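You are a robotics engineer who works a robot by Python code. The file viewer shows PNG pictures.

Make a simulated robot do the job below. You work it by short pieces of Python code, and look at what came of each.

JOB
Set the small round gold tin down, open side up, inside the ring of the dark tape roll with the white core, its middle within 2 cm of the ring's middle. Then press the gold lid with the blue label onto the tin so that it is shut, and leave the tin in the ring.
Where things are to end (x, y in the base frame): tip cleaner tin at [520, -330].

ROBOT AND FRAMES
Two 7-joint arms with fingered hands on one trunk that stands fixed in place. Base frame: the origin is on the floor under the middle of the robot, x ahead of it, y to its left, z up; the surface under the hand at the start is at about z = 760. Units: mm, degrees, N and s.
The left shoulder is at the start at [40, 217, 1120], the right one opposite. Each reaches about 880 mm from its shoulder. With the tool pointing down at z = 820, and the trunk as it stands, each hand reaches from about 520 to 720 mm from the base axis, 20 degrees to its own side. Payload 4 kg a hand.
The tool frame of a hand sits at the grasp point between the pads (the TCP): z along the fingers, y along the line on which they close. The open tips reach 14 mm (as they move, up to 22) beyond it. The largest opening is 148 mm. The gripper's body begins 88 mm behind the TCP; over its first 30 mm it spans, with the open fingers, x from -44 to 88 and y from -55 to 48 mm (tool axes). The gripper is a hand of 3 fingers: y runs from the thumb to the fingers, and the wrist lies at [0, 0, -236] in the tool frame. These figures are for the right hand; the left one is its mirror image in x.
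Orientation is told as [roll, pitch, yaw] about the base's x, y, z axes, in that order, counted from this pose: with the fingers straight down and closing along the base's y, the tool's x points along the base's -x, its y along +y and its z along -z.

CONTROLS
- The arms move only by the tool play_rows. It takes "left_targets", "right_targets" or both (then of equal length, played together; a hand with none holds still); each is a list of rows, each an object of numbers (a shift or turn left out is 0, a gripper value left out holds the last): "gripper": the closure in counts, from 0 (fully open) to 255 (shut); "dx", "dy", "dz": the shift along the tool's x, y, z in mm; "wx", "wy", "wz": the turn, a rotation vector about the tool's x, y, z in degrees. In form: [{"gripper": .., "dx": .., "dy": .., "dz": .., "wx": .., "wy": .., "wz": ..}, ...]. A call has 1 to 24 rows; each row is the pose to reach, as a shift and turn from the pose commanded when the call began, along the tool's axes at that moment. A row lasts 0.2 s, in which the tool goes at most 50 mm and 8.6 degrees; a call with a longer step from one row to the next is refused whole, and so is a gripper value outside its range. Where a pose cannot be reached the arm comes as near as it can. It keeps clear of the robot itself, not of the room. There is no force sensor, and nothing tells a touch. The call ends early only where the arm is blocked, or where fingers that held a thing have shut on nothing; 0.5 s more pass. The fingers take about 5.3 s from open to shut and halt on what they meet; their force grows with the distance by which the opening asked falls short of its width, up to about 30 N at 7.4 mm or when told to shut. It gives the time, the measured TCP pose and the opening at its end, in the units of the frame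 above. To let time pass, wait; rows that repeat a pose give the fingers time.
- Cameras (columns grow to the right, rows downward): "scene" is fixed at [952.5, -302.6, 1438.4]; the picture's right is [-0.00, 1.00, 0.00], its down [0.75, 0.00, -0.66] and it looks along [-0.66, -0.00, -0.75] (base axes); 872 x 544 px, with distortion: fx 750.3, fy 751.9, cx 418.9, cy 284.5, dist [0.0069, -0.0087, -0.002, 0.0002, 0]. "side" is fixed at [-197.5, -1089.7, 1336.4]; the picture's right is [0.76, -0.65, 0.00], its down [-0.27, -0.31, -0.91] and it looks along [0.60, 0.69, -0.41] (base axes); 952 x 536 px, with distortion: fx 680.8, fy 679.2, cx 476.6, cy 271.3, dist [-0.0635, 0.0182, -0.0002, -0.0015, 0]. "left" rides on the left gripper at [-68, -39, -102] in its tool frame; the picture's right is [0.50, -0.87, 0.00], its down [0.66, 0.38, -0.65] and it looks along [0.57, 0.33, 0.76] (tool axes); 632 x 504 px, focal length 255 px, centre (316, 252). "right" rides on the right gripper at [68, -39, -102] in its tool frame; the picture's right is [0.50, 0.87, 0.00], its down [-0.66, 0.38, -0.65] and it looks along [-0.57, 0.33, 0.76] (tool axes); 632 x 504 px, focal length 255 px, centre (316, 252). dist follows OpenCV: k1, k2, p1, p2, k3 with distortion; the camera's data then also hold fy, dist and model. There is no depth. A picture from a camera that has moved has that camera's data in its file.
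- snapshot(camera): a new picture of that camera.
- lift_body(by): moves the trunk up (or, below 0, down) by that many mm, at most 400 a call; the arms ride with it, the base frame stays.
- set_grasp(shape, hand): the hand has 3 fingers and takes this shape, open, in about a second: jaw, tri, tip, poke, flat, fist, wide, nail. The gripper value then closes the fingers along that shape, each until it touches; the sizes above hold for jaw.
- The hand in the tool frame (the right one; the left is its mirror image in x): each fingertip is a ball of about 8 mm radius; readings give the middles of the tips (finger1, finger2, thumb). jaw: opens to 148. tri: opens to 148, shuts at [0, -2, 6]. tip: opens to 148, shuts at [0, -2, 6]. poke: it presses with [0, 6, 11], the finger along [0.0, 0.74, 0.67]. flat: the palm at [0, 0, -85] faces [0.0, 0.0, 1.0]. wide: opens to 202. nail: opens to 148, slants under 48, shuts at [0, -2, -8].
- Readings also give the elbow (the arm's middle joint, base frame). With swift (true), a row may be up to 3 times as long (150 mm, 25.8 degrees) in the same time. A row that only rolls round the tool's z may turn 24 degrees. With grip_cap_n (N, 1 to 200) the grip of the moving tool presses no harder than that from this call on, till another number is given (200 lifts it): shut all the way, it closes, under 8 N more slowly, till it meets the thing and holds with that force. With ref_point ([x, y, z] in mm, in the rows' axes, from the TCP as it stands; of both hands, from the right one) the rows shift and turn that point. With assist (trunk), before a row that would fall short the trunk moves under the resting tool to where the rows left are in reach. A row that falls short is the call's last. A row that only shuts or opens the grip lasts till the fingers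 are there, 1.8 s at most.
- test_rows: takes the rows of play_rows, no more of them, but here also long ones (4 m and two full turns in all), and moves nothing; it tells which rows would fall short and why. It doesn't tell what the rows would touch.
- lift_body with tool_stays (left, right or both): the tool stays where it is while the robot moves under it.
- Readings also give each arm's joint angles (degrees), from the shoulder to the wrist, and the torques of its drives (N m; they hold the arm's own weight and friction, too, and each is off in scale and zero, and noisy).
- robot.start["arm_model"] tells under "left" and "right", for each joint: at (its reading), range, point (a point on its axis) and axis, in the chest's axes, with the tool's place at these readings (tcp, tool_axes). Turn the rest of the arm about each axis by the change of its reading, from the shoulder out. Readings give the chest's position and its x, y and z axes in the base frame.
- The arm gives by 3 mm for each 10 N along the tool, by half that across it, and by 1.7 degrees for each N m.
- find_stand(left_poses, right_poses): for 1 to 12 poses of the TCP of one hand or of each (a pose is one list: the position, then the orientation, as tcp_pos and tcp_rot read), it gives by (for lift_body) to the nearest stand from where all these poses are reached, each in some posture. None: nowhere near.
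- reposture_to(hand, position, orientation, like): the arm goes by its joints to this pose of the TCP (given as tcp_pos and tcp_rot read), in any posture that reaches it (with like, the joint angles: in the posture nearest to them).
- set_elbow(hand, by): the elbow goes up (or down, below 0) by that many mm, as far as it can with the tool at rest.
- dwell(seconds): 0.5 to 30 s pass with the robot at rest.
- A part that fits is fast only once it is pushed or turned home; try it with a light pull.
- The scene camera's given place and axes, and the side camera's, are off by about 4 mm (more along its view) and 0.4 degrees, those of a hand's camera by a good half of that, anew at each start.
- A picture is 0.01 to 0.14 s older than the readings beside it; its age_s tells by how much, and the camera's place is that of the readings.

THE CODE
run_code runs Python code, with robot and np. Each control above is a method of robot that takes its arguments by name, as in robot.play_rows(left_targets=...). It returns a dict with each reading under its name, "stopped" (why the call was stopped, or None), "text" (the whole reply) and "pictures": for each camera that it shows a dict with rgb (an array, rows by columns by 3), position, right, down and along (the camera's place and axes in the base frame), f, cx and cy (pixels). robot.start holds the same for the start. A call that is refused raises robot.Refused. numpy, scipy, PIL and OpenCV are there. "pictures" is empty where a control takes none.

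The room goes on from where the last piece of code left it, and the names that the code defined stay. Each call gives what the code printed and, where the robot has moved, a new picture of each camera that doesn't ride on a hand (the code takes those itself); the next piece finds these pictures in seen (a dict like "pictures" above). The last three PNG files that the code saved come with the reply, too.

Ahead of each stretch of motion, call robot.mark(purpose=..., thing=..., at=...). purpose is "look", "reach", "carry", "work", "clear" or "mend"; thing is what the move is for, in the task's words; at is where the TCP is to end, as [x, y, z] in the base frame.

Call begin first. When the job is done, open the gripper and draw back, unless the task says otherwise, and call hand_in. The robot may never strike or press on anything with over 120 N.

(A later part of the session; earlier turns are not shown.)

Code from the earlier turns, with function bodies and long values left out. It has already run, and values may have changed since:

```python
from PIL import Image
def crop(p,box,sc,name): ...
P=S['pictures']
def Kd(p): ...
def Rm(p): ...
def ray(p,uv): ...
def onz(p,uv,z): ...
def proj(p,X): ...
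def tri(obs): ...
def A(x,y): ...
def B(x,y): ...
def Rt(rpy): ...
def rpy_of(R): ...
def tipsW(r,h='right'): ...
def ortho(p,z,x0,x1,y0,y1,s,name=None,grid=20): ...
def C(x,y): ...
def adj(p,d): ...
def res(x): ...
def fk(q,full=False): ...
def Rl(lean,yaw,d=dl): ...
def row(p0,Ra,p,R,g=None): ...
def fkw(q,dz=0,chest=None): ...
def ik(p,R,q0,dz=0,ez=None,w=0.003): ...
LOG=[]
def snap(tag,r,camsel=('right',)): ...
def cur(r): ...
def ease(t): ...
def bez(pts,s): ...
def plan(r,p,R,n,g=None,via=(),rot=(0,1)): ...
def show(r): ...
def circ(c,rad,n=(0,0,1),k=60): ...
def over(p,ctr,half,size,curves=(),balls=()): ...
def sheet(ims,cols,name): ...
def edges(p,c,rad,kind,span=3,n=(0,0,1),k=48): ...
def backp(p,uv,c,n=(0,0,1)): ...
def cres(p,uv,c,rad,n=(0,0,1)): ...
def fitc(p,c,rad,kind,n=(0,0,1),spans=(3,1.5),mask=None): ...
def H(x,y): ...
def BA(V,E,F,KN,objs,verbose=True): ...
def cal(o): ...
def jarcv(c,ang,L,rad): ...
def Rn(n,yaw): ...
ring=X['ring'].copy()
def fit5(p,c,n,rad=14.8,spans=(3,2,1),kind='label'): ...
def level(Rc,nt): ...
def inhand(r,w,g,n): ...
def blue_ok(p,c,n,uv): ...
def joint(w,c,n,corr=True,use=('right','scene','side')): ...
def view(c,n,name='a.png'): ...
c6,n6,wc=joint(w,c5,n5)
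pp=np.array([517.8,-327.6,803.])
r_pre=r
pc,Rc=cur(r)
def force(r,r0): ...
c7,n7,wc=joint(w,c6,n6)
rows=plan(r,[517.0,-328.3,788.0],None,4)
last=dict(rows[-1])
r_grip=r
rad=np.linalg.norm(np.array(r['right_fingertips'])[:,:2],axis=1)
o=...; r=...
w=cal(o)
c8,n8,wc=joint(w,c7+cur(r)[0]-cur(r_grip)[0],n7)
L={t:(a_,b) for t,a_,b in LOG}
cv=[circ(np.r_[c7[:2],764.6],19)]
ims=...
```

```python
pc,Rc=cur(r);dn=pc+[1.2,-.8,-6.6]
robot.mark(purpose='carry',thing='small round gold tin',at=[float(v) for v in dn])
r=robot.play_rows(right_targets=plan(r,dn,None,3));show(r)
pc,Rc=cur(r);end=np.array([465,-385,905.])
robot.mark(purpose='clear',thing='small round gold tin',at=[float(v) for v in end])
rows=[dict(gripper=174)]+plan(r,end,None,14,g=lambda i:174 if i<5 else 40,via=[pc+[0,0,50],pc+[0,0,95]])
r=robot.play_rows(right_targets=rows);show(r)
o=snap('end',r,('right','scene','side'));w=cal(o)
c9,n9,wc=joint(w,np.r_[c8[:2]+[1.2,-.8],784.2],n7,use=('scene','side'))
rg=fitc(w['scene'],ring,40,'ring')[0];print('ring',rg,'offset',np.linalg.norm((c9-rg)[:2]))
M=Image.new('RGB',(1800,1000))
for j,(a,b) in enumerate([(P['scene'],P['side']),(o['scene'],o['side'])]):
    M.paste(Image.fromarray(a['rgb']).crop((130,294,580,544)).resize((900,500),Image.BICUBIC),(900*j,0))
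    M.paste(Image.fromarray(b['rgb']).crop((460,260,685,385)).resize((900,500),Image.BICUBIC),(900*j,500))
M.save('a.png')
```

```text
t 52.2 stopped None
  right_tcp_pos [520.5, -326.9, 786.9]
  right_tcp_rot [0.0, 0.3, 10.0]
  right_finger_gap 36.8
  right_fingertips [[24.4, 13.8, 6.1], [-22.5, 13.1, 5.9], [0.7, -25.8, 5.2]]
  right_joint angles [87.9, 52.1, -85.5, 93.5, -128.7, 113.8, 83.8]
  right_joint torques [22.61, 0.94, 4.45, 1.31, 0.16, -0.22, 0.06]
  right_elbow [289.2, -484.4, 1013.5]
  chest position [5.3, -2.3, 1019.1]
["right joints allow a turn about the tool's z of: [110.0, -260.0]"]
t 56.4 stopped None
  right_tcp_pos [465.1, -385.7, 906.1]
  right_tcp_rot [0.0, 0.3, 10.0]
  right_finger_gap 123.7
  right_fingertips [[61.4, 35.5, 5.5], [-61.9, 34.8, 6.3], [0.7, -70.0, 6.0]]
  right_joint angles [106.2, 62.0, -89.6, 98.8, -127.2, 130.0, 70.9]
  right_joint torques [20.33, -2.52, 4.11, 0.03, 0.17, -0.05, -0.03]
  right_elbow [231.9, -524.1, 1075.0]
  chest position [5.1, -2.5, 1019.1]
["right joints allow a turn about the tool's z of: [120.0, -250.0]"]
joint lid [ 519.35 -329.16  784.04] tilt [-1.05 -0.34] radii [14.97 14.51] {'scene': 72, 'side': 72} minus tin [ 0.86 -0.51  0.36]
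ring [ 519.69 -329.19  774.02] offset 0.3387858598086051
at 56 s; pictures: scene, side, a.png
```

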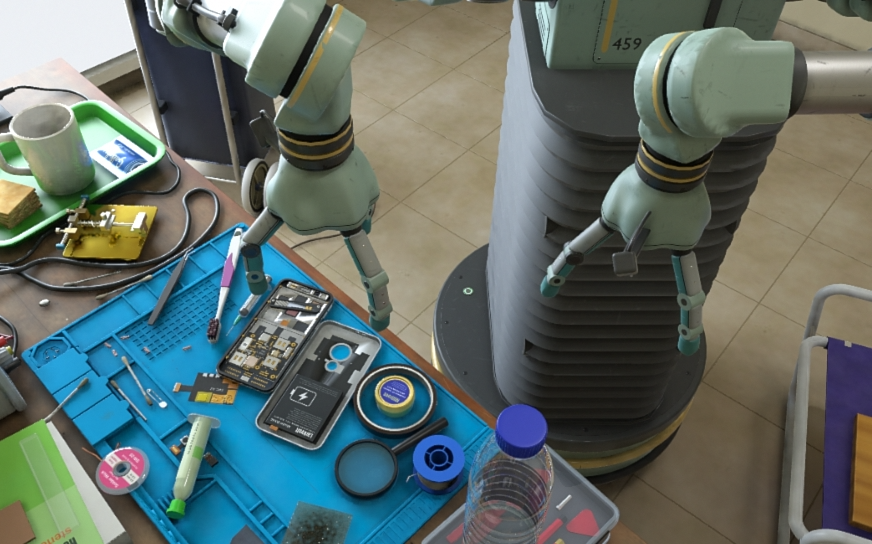

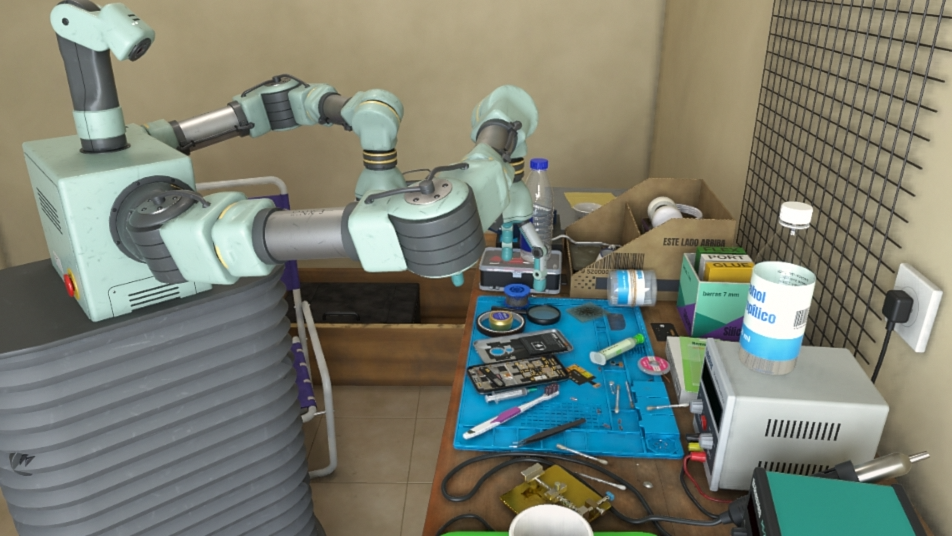

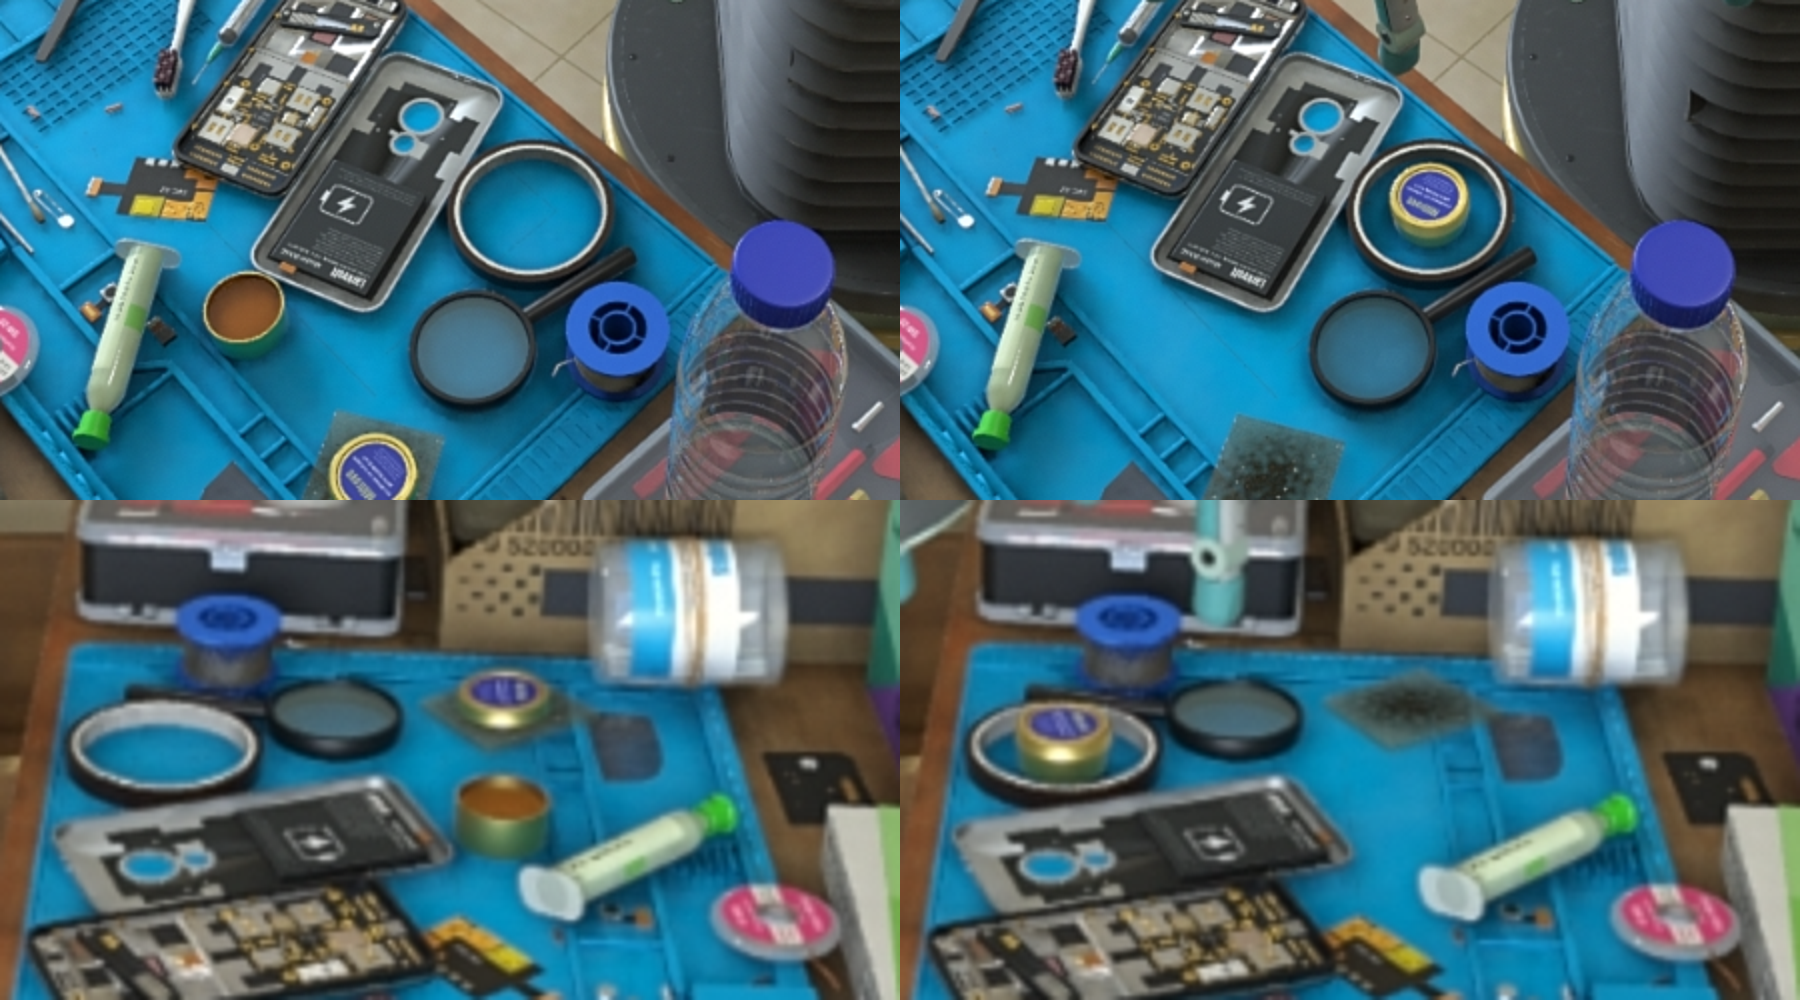

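Request:
hand_in()

```text
Handed in.
```

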